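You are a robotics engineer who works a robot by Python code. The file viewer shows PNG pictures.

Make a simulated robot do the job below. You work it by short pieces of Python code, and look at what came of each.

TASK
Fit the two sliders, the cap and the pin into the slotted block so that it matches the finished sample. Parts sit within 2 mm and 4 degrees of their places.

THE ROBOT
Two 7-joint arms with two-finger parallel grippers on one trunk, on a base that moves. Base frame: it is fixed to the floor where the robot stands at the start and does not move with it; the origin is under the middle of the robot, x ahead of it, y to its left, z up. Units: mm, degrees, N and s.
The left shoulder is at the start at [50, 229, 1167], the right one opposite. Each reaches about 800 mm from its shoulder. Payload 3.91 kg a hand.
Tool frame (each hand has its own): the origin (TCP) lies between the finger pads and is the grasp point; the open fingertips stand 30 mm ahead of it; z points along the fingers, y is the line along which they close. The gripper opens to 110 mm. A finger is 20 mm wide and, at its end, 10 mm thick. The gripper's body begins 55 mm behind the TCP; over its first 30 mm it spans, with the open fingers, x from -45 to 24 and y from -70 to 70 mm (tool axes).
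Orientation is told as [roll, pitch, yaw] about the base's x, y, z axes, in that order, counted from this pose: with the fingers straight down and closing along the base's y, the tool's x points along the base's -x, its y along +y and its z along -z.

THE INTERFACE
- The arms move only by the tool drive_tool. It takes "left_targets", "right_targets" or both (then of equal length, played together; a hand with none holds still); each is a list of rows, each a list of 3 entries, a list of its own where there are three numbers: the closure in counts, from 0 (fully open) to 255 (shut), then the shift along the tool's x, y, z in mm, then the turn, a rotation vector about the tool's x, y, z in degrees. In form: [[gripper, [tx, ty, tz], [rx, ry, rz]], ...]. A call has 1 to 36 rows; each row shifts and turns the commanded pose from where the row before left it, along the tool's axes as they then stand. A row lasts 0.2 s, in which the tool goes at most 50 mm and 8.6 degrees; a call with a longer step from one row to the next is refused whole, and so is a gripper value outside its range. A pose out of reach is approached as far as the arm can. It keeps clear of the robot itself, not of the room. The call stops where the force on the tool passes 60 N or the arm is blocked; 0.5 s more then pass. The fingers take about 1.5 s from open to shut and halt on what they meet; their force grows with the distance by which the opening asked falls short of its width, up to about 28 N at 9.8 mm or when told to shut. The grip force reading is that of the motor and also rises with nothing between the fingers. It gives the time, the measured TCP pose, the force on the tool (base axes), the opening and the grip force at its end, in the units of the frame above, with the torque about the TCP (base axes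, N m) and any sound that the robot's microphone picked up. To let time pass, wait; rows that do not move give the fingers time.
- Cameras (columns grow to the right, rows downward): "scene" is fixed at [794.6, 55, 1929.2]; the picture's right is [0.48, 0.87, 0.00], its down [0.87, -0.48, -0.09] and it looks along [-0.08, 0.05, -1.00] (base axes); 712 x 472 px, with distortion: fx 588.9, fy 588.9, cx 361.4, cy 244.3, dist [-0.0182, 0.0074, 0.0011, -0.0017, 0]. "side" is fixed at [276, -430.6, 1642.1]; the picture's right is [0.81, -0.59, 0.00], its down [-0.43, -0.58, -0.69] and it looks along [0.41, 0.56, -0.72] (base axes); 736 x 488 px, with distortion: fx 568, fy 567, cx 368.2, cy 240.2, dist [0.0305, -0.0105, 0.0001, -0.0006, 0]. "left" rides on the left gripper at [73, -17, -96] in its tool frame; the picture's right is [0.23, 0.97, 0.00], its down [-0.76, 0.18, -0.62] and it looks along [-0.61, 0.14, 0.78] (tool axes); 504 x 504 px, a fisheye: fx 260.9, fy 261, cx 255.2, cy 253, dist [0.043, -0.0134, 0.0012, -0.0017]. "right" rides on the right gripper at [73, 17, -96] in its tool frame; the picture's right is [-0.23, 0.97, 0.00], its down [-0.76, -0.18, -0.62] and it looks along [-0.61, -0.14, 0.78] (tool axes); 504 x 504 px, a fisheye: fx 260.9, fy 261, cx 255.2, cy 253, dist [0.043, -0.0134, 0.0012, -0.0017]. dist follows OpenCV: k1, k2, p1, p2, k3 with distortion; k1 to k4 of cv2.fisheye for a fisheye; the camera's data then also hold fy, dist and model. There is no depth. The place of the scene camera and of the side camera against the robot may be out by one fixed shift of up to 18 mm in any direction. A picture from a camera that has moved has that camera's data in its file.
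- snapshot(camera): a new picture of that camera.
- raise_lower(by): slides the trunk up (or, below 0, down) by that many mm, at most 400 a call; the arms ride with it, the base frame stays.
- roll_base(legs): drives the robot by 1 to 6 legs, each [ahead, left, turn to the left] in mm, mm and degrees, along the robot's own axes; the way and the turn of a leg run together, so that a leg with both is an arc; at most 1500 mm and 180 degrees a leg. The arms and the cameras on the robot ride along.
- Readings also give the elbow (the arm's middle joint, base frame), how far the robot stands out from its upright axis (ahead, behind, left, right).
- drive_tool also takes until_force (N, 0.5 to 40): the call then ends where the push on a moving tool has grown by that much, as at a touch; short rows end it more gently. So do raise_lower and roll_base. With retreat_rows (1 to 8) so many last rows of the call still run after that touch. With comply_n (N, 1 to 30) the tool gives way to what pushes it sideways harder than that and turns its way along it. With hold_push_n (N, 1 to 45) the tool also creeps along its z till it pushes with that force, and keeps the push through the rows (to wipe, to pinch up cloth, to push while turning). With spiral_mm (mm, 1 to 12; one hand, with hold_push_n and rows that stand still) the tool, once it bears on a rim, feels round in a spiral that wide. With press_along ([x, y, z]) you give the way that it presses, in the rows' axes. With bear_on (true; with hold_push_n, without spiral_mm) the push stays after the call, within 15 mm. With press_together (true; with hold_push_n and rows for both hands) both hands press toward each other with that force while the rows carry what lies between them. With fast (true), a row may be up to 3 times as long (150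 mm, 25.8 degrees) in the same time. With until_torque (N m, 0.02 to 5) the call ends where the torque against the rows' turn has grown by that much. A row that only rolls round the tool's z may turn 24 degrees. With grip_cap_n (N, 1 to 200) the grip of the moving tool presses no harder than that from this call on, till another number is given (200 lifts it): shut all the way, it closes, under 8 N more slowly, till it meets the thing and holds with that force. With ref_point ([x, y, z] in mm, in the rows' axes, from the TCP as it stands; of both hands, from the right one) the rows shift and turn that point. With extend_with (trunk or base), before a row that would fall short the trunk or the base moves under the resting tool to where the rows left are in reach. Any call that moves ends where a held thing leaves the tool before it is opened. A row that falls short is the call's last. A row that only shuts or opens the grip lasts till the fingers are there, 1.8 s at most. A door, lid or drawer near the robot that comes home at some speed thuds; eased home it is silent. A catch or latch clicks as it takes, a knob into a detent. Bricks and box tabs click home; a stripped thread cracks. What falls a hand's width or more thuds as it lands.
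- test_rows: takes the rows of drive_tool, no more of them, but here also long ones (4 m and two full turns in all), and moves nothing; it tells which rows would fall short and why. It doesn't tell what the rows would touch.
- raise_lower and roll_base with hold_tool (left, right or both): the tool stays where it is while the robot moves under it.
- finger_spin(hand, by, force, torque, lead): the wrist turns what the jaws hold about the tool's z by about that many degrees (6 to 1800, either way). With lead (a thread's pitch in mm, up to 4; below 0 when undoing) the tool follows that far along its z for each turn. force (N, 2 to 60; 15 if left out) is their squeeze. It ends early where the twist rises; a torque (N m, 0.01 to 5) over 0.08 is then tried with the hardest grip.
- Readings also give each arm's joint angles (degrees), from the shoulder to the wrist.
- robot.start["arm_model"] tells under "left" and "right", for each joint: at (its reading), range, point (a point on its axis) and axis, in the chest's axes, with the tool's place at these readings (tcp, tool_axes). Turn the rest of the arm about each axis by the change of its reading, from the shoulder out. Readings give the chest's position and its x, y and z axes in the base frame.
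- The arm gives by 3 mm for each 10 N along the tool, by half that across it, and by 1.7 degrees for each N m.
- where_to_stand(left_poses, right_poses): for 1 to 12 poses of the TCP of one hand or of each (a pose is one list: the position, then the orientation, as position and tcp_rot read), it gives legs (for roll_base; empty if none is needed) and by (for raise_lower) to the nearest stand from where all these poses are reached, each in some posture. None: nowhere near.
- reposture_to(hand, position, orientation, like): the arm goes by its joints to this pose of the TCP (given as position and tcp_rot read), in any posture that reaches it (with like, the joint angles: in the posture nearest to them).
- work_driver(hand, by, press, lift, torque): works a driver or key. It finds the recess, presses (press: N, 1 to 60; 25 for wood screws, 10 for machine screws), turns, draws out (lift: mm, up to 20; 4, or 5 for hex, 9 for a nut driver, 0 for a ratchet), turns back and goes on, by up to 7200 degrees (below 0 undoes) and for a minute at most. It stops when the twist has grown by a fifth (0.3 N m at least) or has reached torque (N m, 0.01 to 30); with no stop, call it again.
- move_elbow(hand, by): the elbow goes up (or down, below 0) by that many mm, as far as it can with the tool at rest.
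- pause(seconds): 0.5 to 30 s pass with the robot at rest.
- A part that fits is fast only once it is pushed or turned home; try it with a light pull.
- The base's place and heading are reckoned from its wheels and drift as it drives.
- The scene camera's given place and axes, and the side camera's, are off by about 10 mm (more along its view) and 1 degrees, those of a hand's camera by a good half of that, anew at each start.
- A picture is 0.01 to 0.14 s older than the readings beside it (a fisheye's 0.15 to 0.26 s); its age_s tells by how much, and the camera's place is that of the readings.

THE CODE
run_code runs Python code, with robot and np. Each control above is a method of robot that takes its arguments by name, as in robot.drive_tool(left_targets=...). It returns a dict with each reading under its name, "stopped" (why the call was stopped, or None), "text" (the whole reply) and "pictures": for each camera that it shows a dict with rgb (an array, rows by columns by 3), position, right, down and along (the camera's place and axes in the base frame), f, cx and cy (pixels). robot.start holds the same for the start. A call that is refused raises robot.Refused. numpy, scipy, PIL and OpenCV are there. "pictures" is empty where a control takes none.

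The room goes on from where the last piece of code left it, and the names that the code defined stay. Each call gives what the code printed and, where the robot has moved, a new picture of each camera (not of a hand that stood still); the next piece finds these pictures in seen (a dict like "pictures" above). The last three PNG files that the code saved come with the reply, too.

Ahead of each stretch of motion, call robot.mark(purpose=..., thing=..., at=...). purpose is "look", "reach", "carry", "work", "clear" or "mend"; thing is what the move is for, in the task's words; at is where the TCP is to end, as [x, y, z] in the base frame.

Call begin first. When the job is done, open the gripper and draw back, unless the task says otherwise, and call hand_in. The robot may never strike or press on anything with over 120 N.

Request:
begin()

```text
The code runs in /workdir/runs/start0.
t: 0.0
left_position: [389.8, 150.0, 1169.7]
left_tcp_rot: [0.0, -0.1, 0.0]
left_contact_force: [0.2, 0.7, 0.3]
left_ft_torque: [0.01, -0.02, -0.02]
left_finger_gap: 110.2
left_grasp_force: 0.1
left_joint angles: [110.6, 39.8, -78.6, 106.3, -66.9, 108.2, -108.1]
left_elbow: [283.6, 412.9, 1259.3]
right_position: [436.3, -203.3, 1129.9]
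right_tcp_rot: [0.1, 0.0, -0.1]
right_contact_force: [-0.3, 0.5, -0.8]
right_ft_torque: [-0.01, -0.03, -0.01]
right_finger_gap: 110.2
right_grasp_force: 0.1
right_joint angles: [96.0, 44.5, -69.6, 102.1, -80.0, 113.0, -119.6]
right_elbow: [281.7, -430.8, 1198.9]
trunk travel left (down, up): [-387.0, 116.0]
robot x, y, heading: [2.2, 2.1, -0.0]
stands out: [482.0, 295.0, 476.0, 503.0]
chest position: [0.1, 0.3, 1166.9]
chest axes: [[1.0, 0.0, 0.0], [0.0, 1.0, 0.0], [0.0, 0.0, 1.0]]
at 0 s; pictures: scene, right, left, side
```

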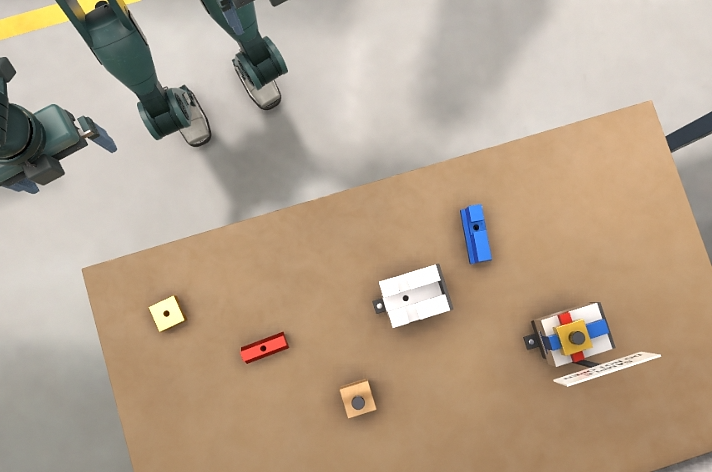

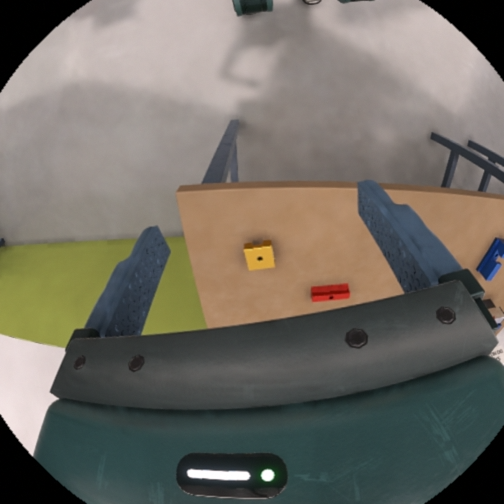

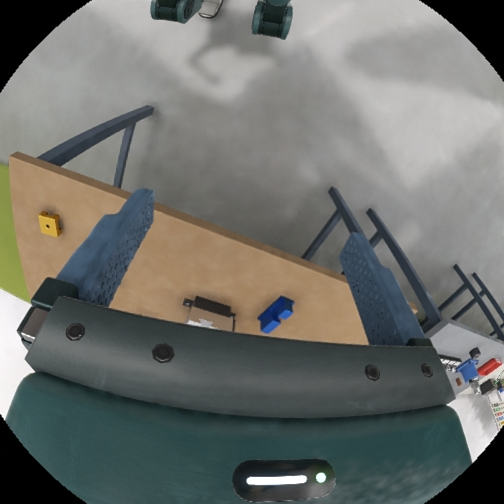

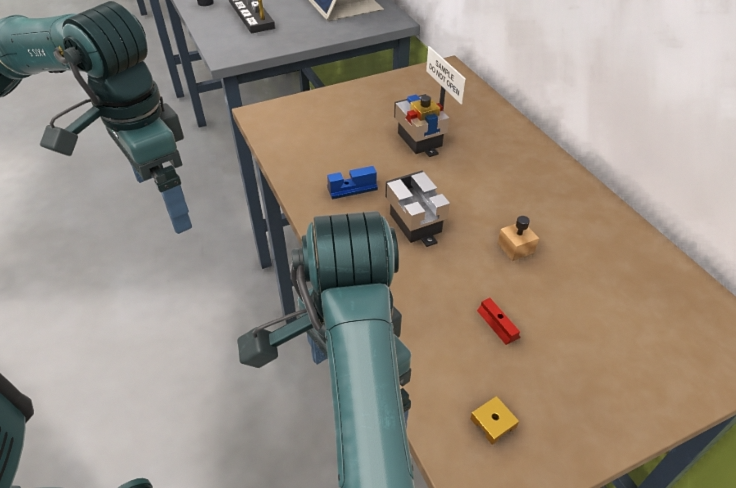

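```python
import cv2, os
from PIL import Image
S=robot.start
print(S.keys())
P=S['pictures']
for k,v in P.items():
    print(k,{a:(b if a!='rgb' else b.shape) for a,b in v.items()})
def crop(pic,x0,y0,x1,y1,s,name):
    im=Image.fromarray(pic['rgb'] if isinstance(pic,dict) else pic).crop((x0,y0,x1,y1)).resize((int((x1-x0)*s),int((y1-y0)*s)),Image.BICUBIC)
    im.save(name)
crop(P['side'],310,60,550,280,5,'a.png')
crop(P['scene'],320,180,680,440,4,'b.png')
crop(P['side'],440,280,560,460,5,'c.png')
print(S['arm_model'])
print(os.listdir('.'))
```

```text
dict_keys(['stopped', 'text', 't', 'left_position', 'left_tcp_rot', 'left_contact_force', 'left_ft_torque', 'left_finger_gap', 'left_grasp_force', 'left_joint angles', 'left_elbow', 'right_position', 'right_tcp_rot', 'right_contact_force', 'right_ft_torque', 'right_finger_gap', 'right_grasp_force', 'right_joint angles', 'right_elbow', 'trunk travel left (down, up)', 'robot x, y, heading', 'stands out', 'chest position', 'chest axes', 'pictures', 'arm_model'])
scene {'position': array([ 794.6,   55. , 1929.2]), 'right': array([0.4847, 0.8747, 0.    ]), 'down': array([ 0.8709, -0.4826, -0.0932]), 'along': array([-0.0815,  0.0452, -0.9957]), 'f': 588.9, 'cx': 361.4, 'cy': 244.3, 'fy': 588.9, 'dist': array([-0.0182,  0.0074,  0.0011, -0.0017,  0.    ]), 'model': 'radial', 'age_s': 0.04, 'rgb': (472, 712, 3)}
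right {'position': array([ 363.7, -186.5, 1223. ]), 'right': array([2.291e-01, 9.734e-01, 5.000e-04]), 'down': array([ 0.762 , -0.1798,  0.6222]), 'along': array([ 0.6057, -0.1421, -0.7829]), 'f': 260.9, 'cx': 255.2, 'cy': 253.0, 'fy': 261.0, 'dist': array([ 0.043 , -0.0134,  0.0012, -0.0017]), 'model': 'fisheye', 'age_s': 0.168, 'rgb': (504, 504, 3)}
left {'position': array([ 315.3,  134.2, 1266.2]), 'right': array([-0.2265,  0.974 , -0.0021]), 'down': array([0.7601, 0.1781, 0.6248]), 'along': array([ 0.609 ,  0.1399, -0.7807]), 'f': 260.9, 'cx': 255.2, 'cy': 253.0, 'fy': 261.0, 'dist': array([ 0.043 , -0.0134,  0.0012, -0.0017]), 'model': 'fisheye', 'age_s': 0.186, 'rgb': (504, 504, 3)}
side {'position': array([ 276. , -430.6, 1642.1]), 'right': array([ 0.8053, -0.5929,  0.    ]), 'down': array([-0.4281, -0.5815, -0.6918]), 'along': array([ 0.4101,  0.5571, -0.7221]), 'f': 568.0, 'cx': 368.2, 'cy': 240.2, 'fy': 567.0, 'dist': array([ 0.0305, -0.0105,  0.0001, -0.0006,  0.    ]), 'model': 'radial', 'age_s': 0.046, 'rgb': (488, 736, 3)}
{'left': {'at': [110.57, 39.79, -78.63, 106.32, -66.94, 108.21, -108.09], 'range': [[-66.0, 170.0], [-23.0, 147.0], [-147.0, 147.0], [2.0, 144.0], [-164.0, 164.0], [-115.0, 115.0], [-172.0, 172.0]], 'point': [[50.0, 164.6, 0.0], [50.0, 229.0, 0.0], [116.9, 288.5, 25.1], [283.4, 412.3, 91.8], [328.4, 333.7, 129.3], [388.6, 149.6, 193.2], [388.7, 149.6, 138.2]], 'axis': [[0.0, -1.0, 0.0], [-0.3514, 0.0, 0.9362], [-0.7194, -0.64, -0.27], [0.4627, -0.1515, -0.8735], [-0.2952, 0.9027, -0.3129], [0.9504, 0.3111, 0.001], [-0.0011, 0.0002, 1.0]], 'slides': [False, False, False, False, False, False, False], 'tcp': [388.8, 149.5, 3.2], 'tool_axes': [[-1.0, -0.0007, -0.0011], [-0.0007, 1.0, -0.0002], [0.0011, -0.0002, -1.0]]}, 'right': {'at': [95.96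, 44.54, -69.56, 102.08, -79.99, 112.96, -119.56], 'range': [[-66.0, 170.0], [-23.0, 147.0], [-147.0, 147.0], [2.0, 144.0], [-164.0, 164.0], [-115.0, 115.0], [-172.0, 172.0]], 'point': [[50.0, -164.6, 0.0], [50.0, -229.0, 0.0], [115.9, -294.2, 6.9], [282.1, -433.1, 31.3], [342.3, -367.2, 72.0], [435.2, -204.1, 151.7], [435.2, -204.0, 96.7]], 'axis': [[0.0, -1.0, 0.0], [0.1039, 0.0, -0.9946], [0.7089, -0.7014, 0.074], [-0.341, -0.2489, 0.9065], [0.4555, 0.7998, 0.3909], [-0.8691, 0.4946, 0.0007], [-0.0002, 0.0011, -1.0]], 'slides': [False, False, False, False, False, False, False], 'tcp': [435.2, -203.8, -38.3], 'tool_axes': [[-1.0, 0.0015, 0.0002], [0.0015, 1.0, 0.0011], [-0.0002, 0.0011, -1.0]]}}
['now.json', '.link', '.new', 'a.png', '.mark', 'c.png', '.shown', 'printed.txt', 'pics', 'b.png']
at 0 s; pictures: a.png, b.png, c.png
```

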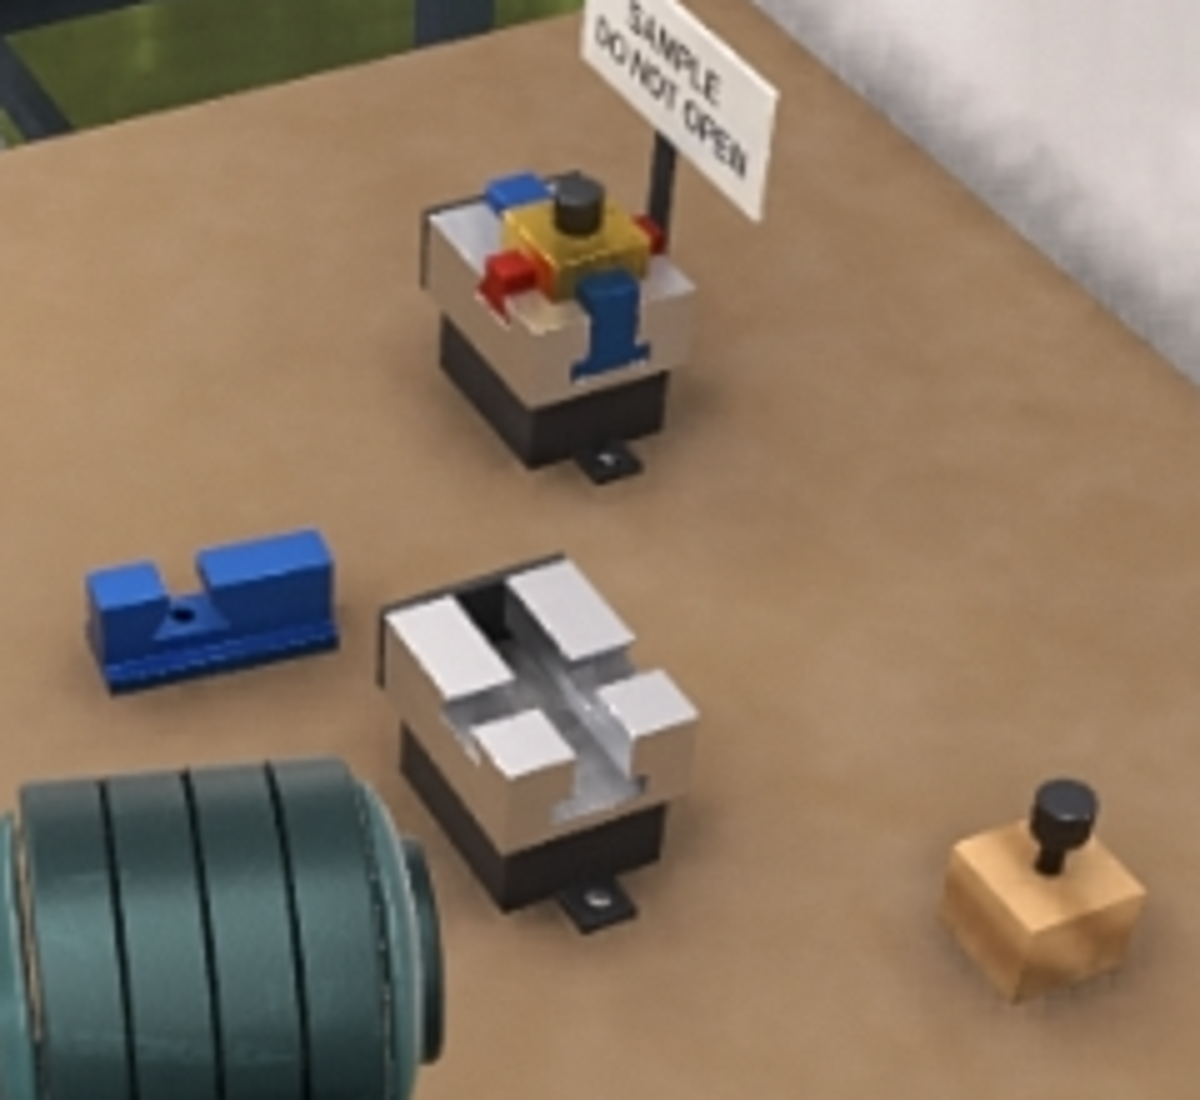

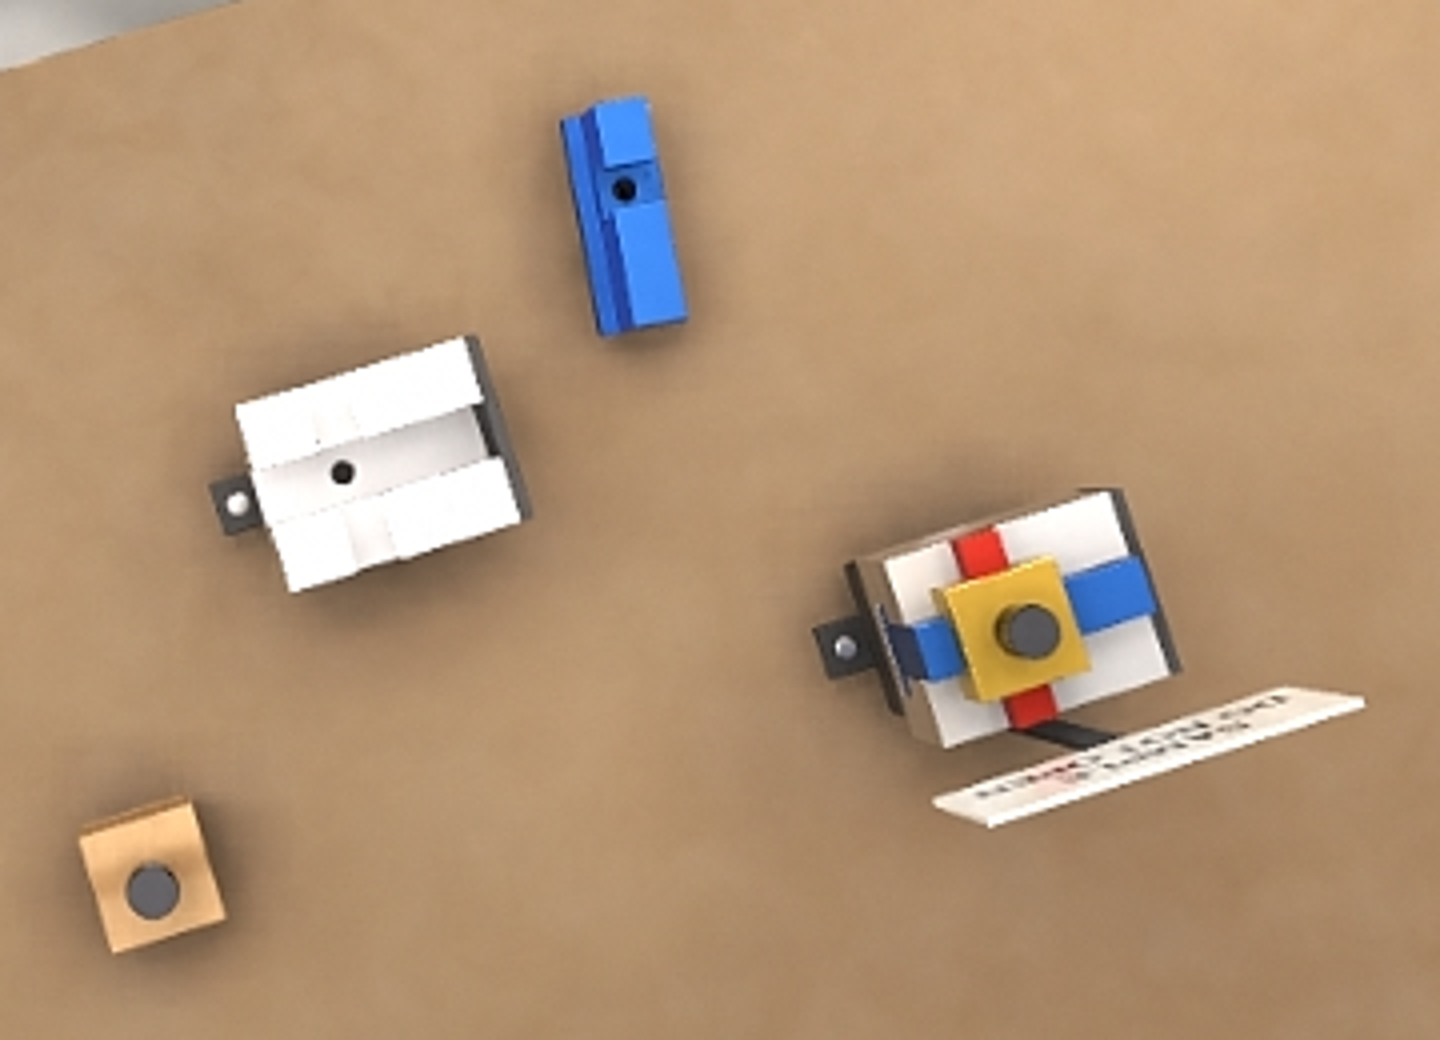

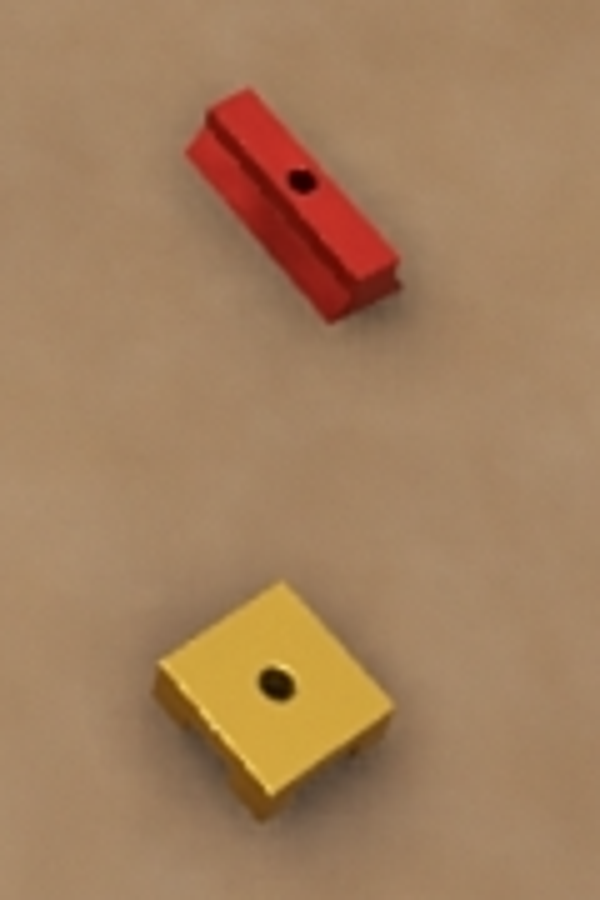

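```python
def snap(cam,n=6):
    acc=None
    for i in range(n):
        r=robot.snapshot(camera=cam)
        p=r['pictures'][cam]
        acc=p['rgb'].astype(float) if acc is None else acc+p['rgb']
    q=dict(p); q['rgb']=np.clip(acc/n+0.5,0,255).astype(np.uint8); q['fl']=acc/n
    return q
A={c:snap(c) for c in ['scene','side','left','right']}
print(robot.snapshot(camera='side')['text'])
def Kof(p): return np.array([[p['f'],0,p['cx']],[0,p.get('fy',p['f']),p['cy']],[0,0,1.]])
def Rof(p):
    R=np.array([p['right'],p['down'],p['along']],float)
    u,s,vt=np.linalg.svd(R); return u@vt
def ray(p,uv):
    uv=np.array(uv,float).reshape(-1,1,2)
    if p['model']=='fisheye': n=cv2.fisheye.undistortPoints(uv,Kof(p),np.array(p['dist'],float))
    else: n=cv2.undistortPoints(uv,Kof(p),np.array(p['dist'],float))
    n=n.reshape(-1,2); d=np.c_[n,np.ones(len(n))]@Rof(p)
    return d/np.linalg.norm(d,axis=1)[:,None]
def proj(p,X):
    X=np.array(X,float).reshape(-1,3); c=(X-np.array(p['position']))@Rof(p).T
    if p['model']=='fisheye':
        r=np.hypot(c[:,0],c[:,1]); th=np.arctan2(r,c[:,2]); k=p['dist']
        td=th*(1+k[0]*th**2+k[1]*th**4+k[2]*th**6+k[3]*th**8)
        x=td*c[:,0]/np.maximum(r,1e-9); y=td*c[:,1]/np.maximum(r,1e-9)
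    else:
        a=c[:,0]/c[:,2]; b=c[:,1]/c[:,2]; r2=a*a+b*b; k1,k2,p1,p2,k3=p['dist']
        m=1+k1*r2+k2*r2**2+k3*r2**3
        x=a*m+2*p1*a*b+p2*(r2+2*a*a); y=b*m+p1*(r2+2*b*b)+2*p2*a*b
    return np.c_[p['f']*x+p['cx'],p.get('fy',p['f'])*y+p['cy']]
def onz(p,uv,z):
    d=ray(p,uv); o=np.array(p['position']); t=(z-o[2])/d[:,2]; return o+d*t[:,None]
def tri(obs):
    M=np.zeros((3,3)); b=np.zeros(3); L=[]
    for p,uv in obs:
        d=ray(p,uv)[0]; o=np.array(p['position']); N=np.eye(3)-np.outer(d,d); M+=N; b+=N@o; L.append((N,o))
    X=np.linalg.solve(M,b); return X,[np.linalg.norm(N@(X-o)) for N,o in L]
from PIL import ImageDraw
def gcrop(pic,x0,y0,x1,y1,s,name,step=10,gamma=1.0,lines=None,pts=None,grid=True):
    a=pic['rgb'] if isinstance(pic,dict) else pic
    if gamma!=1: a=(255*(a/255.)**gamma).astype(np.uint8)
    im=Image.fromarray(a).crop((x0,y0,x1,y1)).resize((int((x1-x0)*s),int((y1-y0)*s)),Image.BICUBIC)
    d=ImageDraw.Draw(im)
    f=lambda u,v:((u-x0+.5)*s,(v-y0+.5)*s)
    if grid:
        for u in range((x0//step+1)*step,x1,step):
            d.line([f(u,y0-.5),(f(u,0)[0],8)],fill=(0,255,0)); d.text((f(u,0)[0]+2,8),str(u),fill=(0,255,0))
            for v in range((y0//step+1)*step,y1,step):
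                X,Y=f(u,v); d.point([(X,Y),(X+1,Y),(X-1,Y),(X,Y+1),(X,Y-1)],fill=(0,255,0))
        for v in range((y0//step+1)*step,y1,step):
            d.line([(0,f(0,v)[1]),(8,f(0,v)[1])],fill=(0,255,0)); d.text((10,f(0,v)[1]-5),str(v),fill=(0,255,0))
    if lines is not None:
        for l in lines: d.line([f(*q) for q in l],fill=(0,255,255),width=1)
    if pts is not None:
        for q in pts:
            X,Y=f(*q); d.ellipse([X-2,Y-2,X+2,Y+2],outline=(255,0,255))
    if name: im.save(name)
    return im
np.set_printoptions(precision=2,suppress=True,linewidth=150)
gcrop(A['side'],378,162,458,252,13,'a.png')
gcrop(A['side'],385,85,460,165,14,'b.png')
gcrop(A['side'],320,158,385,206,18,'c.png')
```

```text
taken
at 0 s; pictures: a.png, b.png, c.png
```

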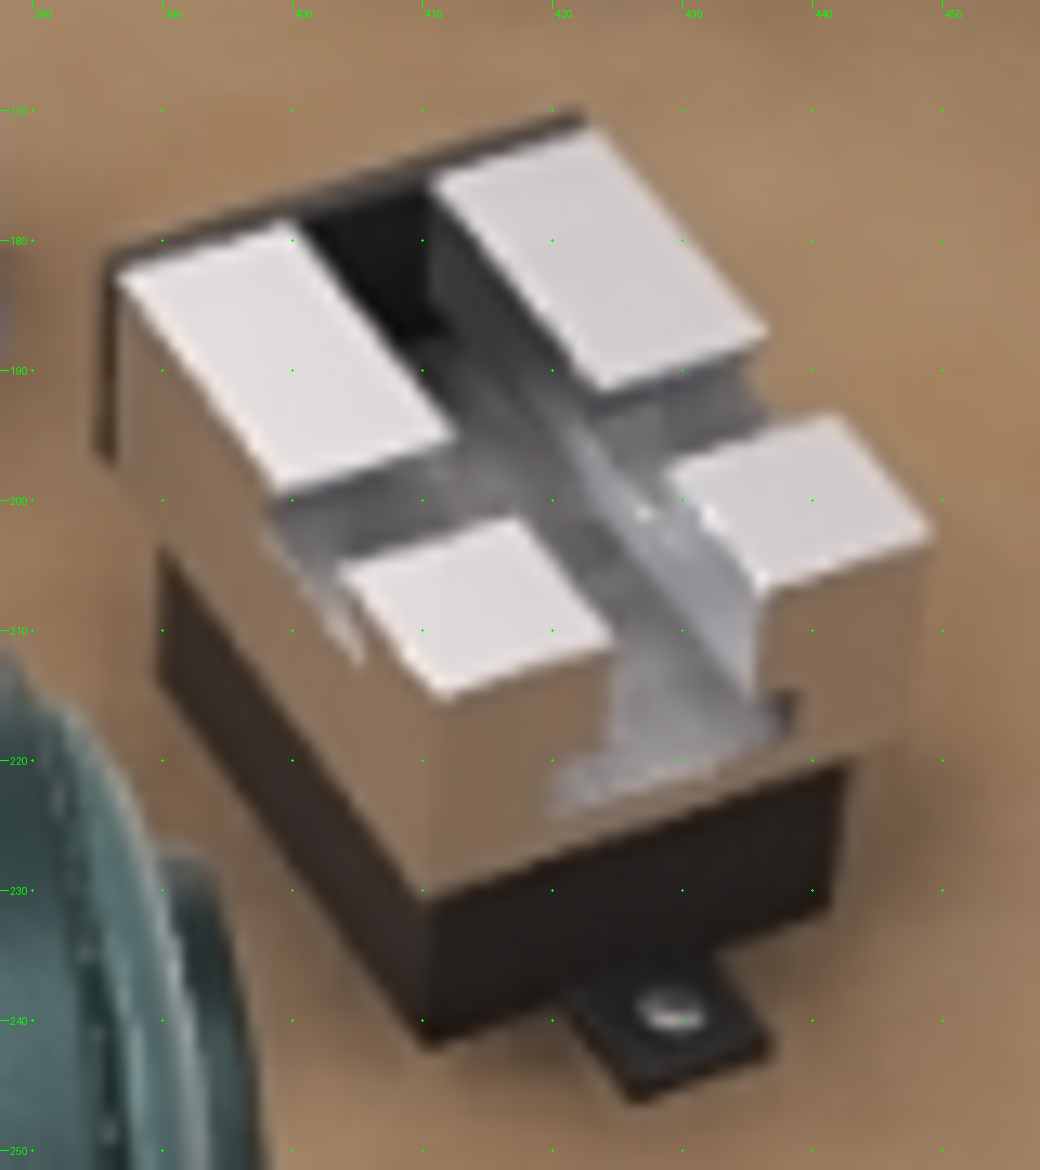

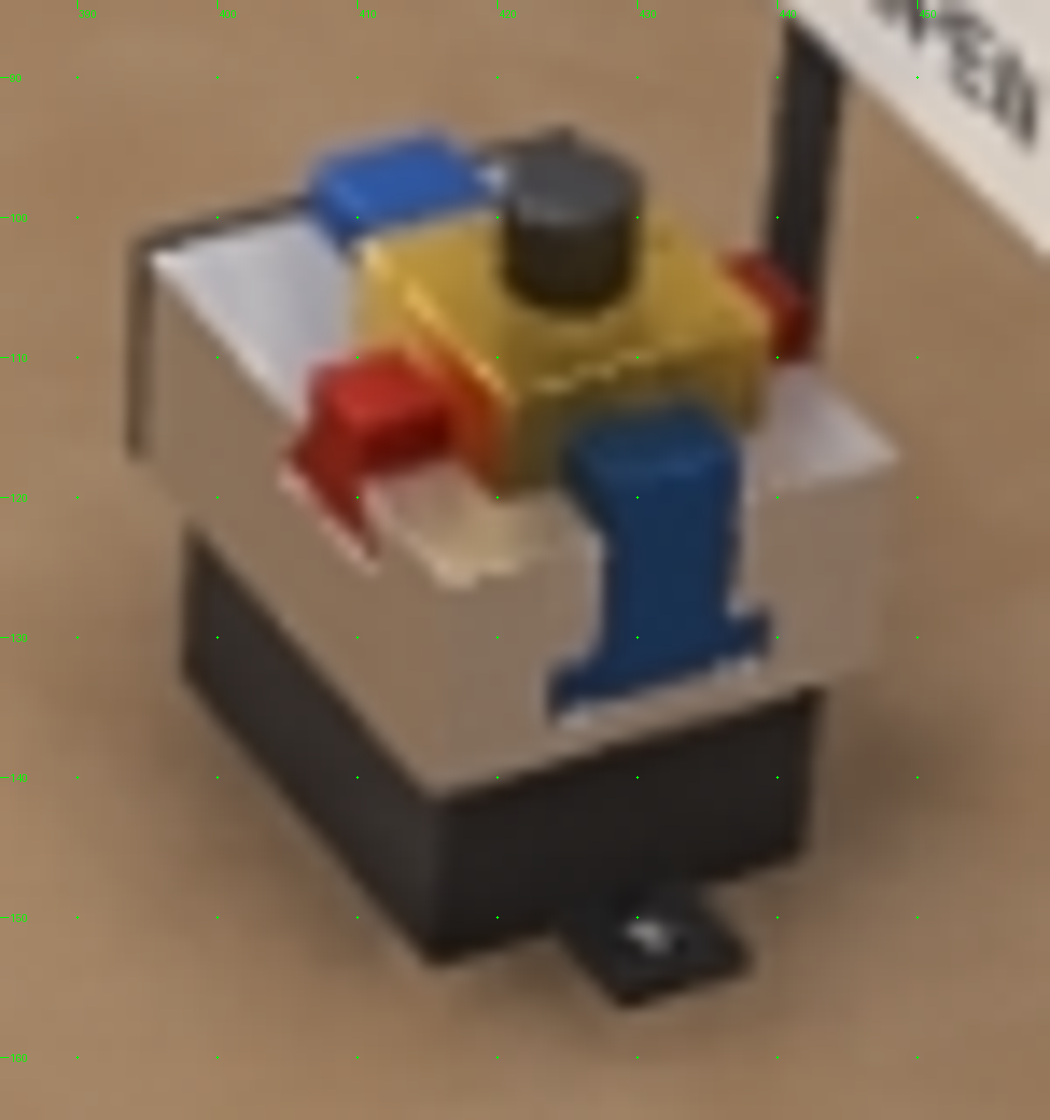

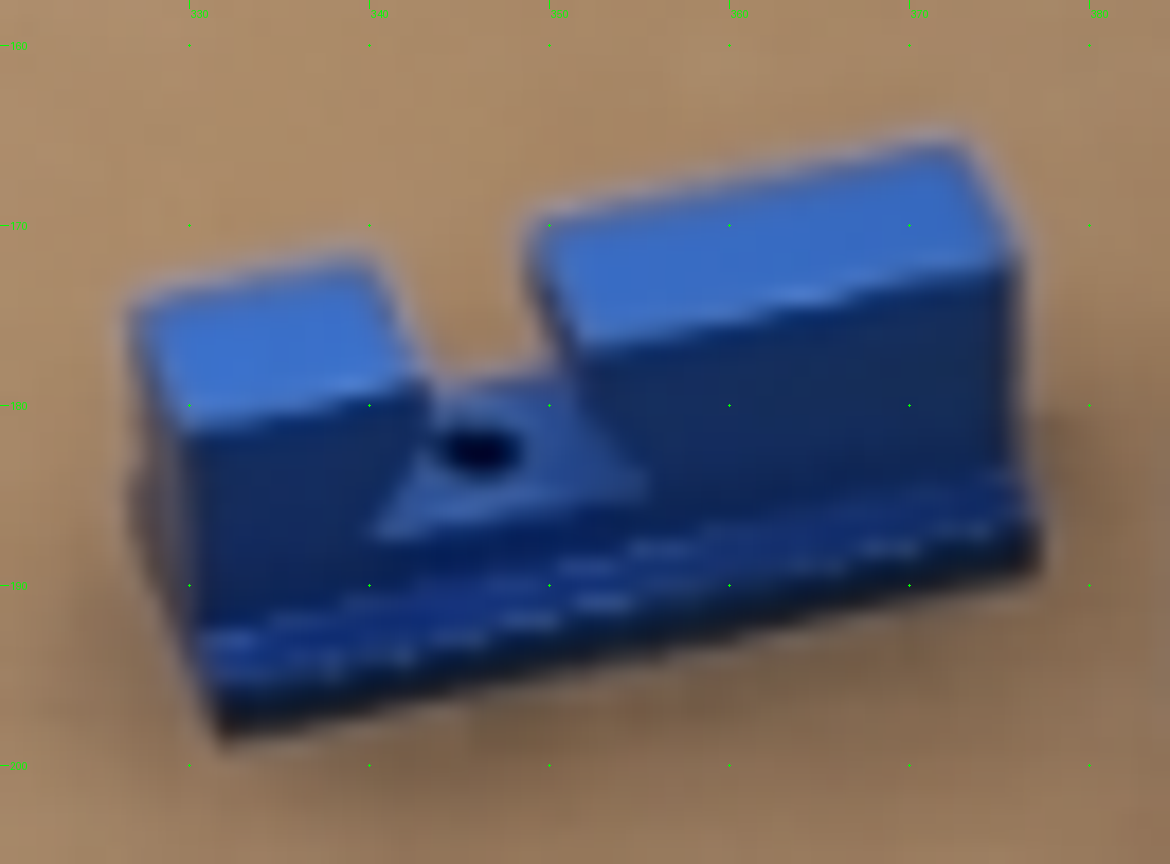

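```python
gcrop(A['scene'],368,255,462,335,12,'a.png',gamma=3)
gcrop(A['scene'],520,295,622,375,12,'b.png')
i1=gcrop(A['scene'],452,198,500,270,12,None)
i2=gcrop(A['scene'],235,325,295,370,12,None)
i3=gcrop(A['scene'],143,290,193,338,12,None)
i4=gcrop(A['scene'],335,373,385,423,12,None)
def mosaic(ims,name,W=1400):
    x=y=0;h=0;pos=[]
    for i in ims:
        if x+i.width>W: x=0;y+=h;h=0
        pos.append((x,y)); x+=i.width; h=max(h,i.height)
    M=Image.new('RGB',(max(p[0]+i.width for p,i in zip(pos,ims)),y+h))
    for p,i in zip(pos,ims): M.paste(i,p)
    M.save(name); return pos
print(mosaic([i1,i2,i3,i4],'c.png'))
```

```text
[(0, 0), (576, 0), (0, 864), (600, 864)]
at 0 s; pictures: a.png, b.png, c.png
```

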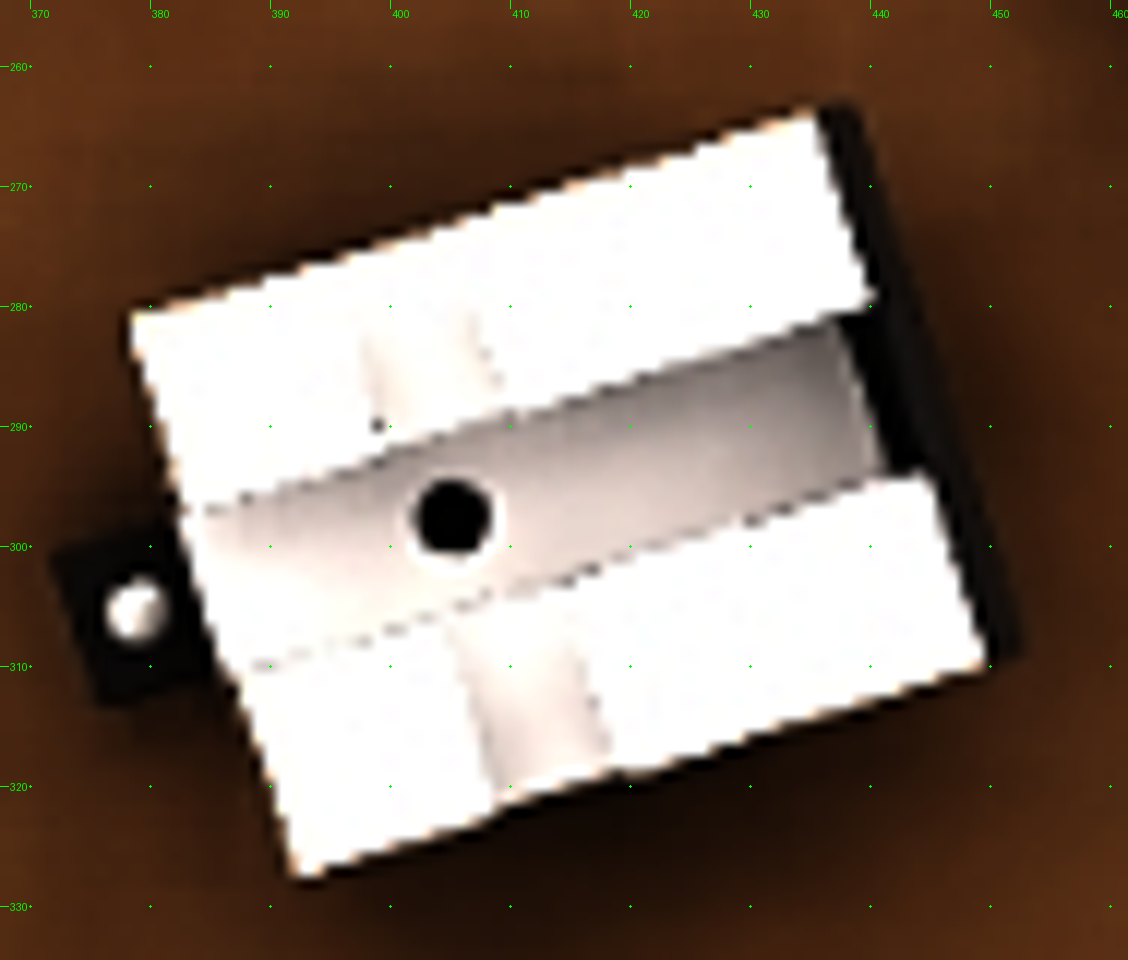

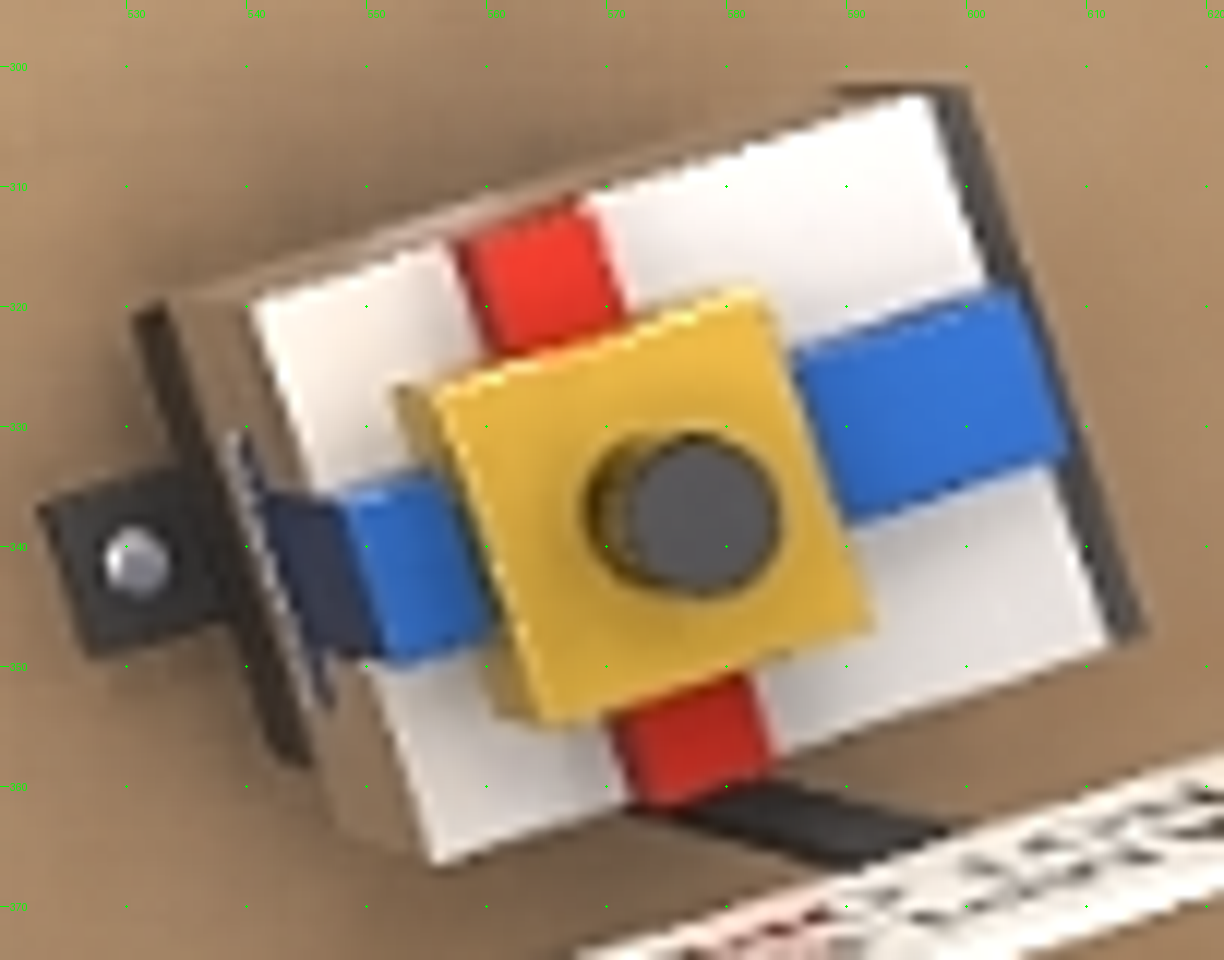

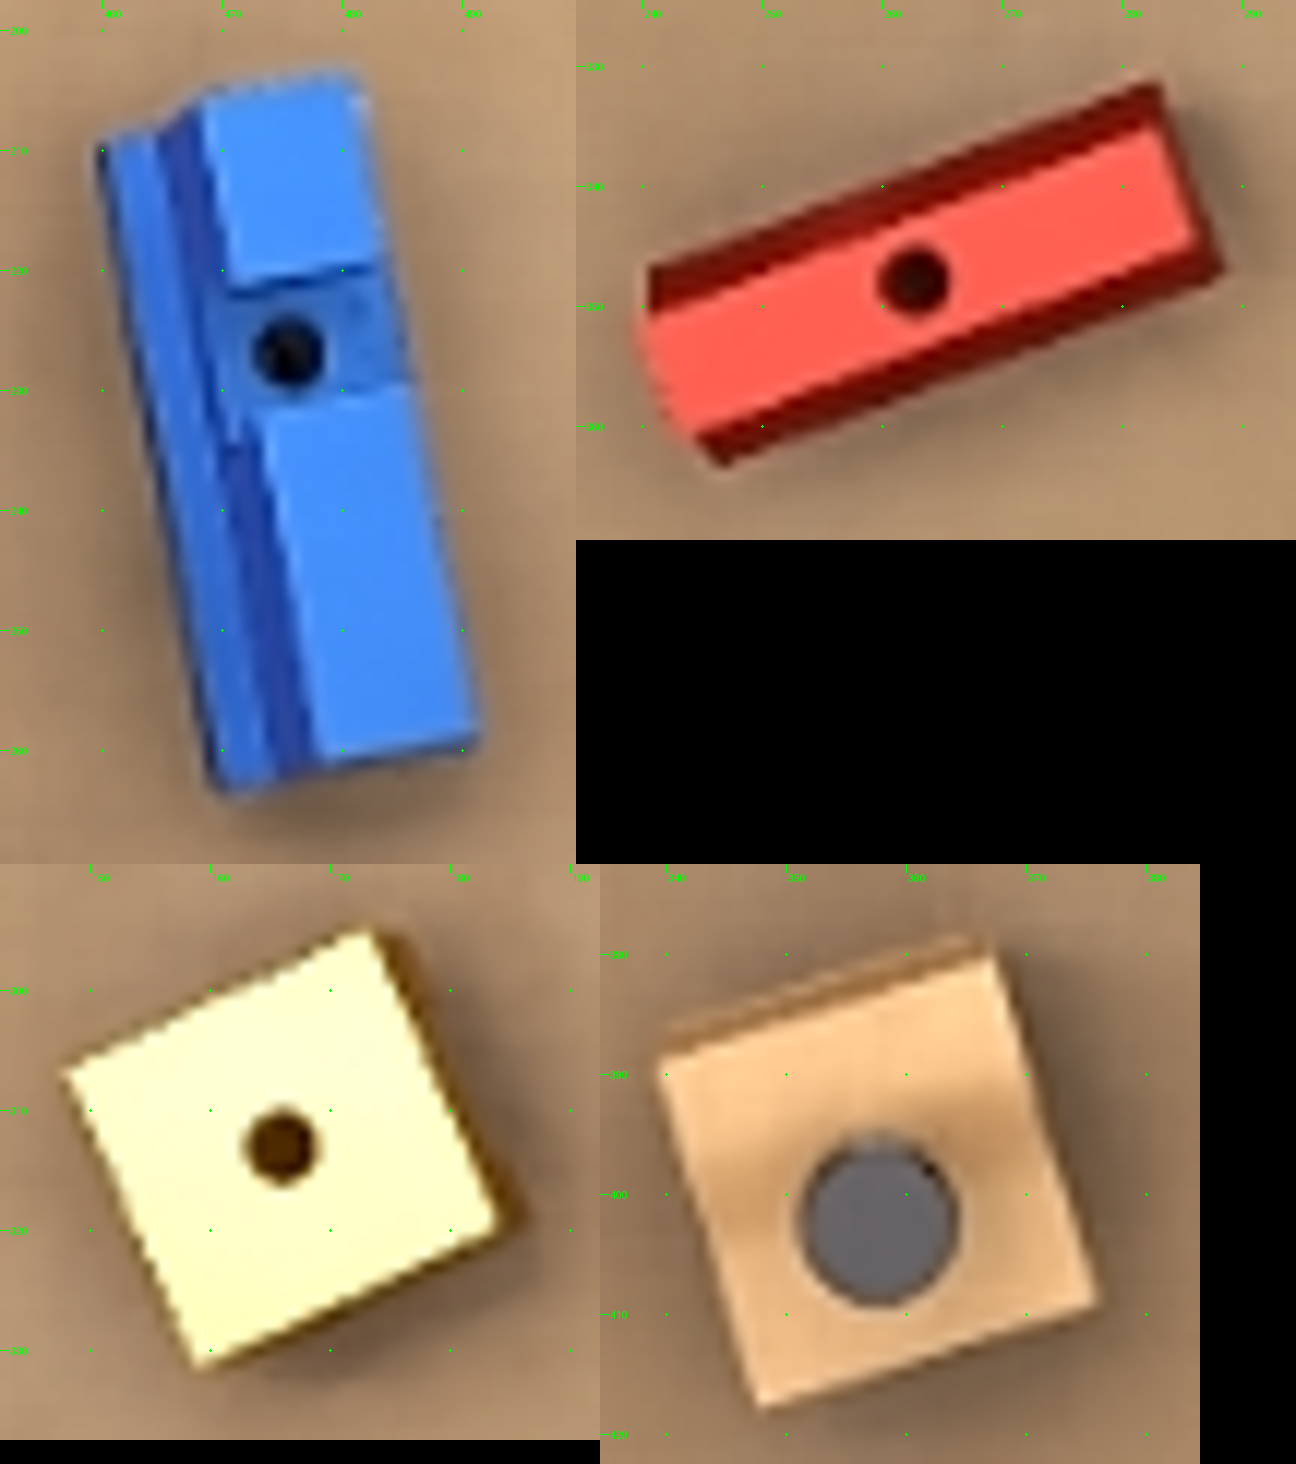

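```python
i1=gcrop(A['side'],472,292,526,350,12,None)
i2=gcrop(A['side'],466,392,524,450,12,None)
i3=gcrop(A['side'],494,210,546,266,12,None)
print(mosaic([i1,i2,i3],'a.png'))
i1=gcrop(A['right'],235,232,285,278,12,None)
i2=gcrop(A['right'],303,275,358,312,12,None)
i3=gcrop(A['left'],250,290,302,340,12,None)
i4=gcrop(A['left'],178,288,242,338,12,None)
print(mosaic([i1,i2,i3,i4],'b.png'))
```

```text
[(0, 0), (648, 0), (0, 696)]
[(0, 0), (600, 0), (0, 552), (624, 552)]
at 0 s; pictures: a.png, b.png
```

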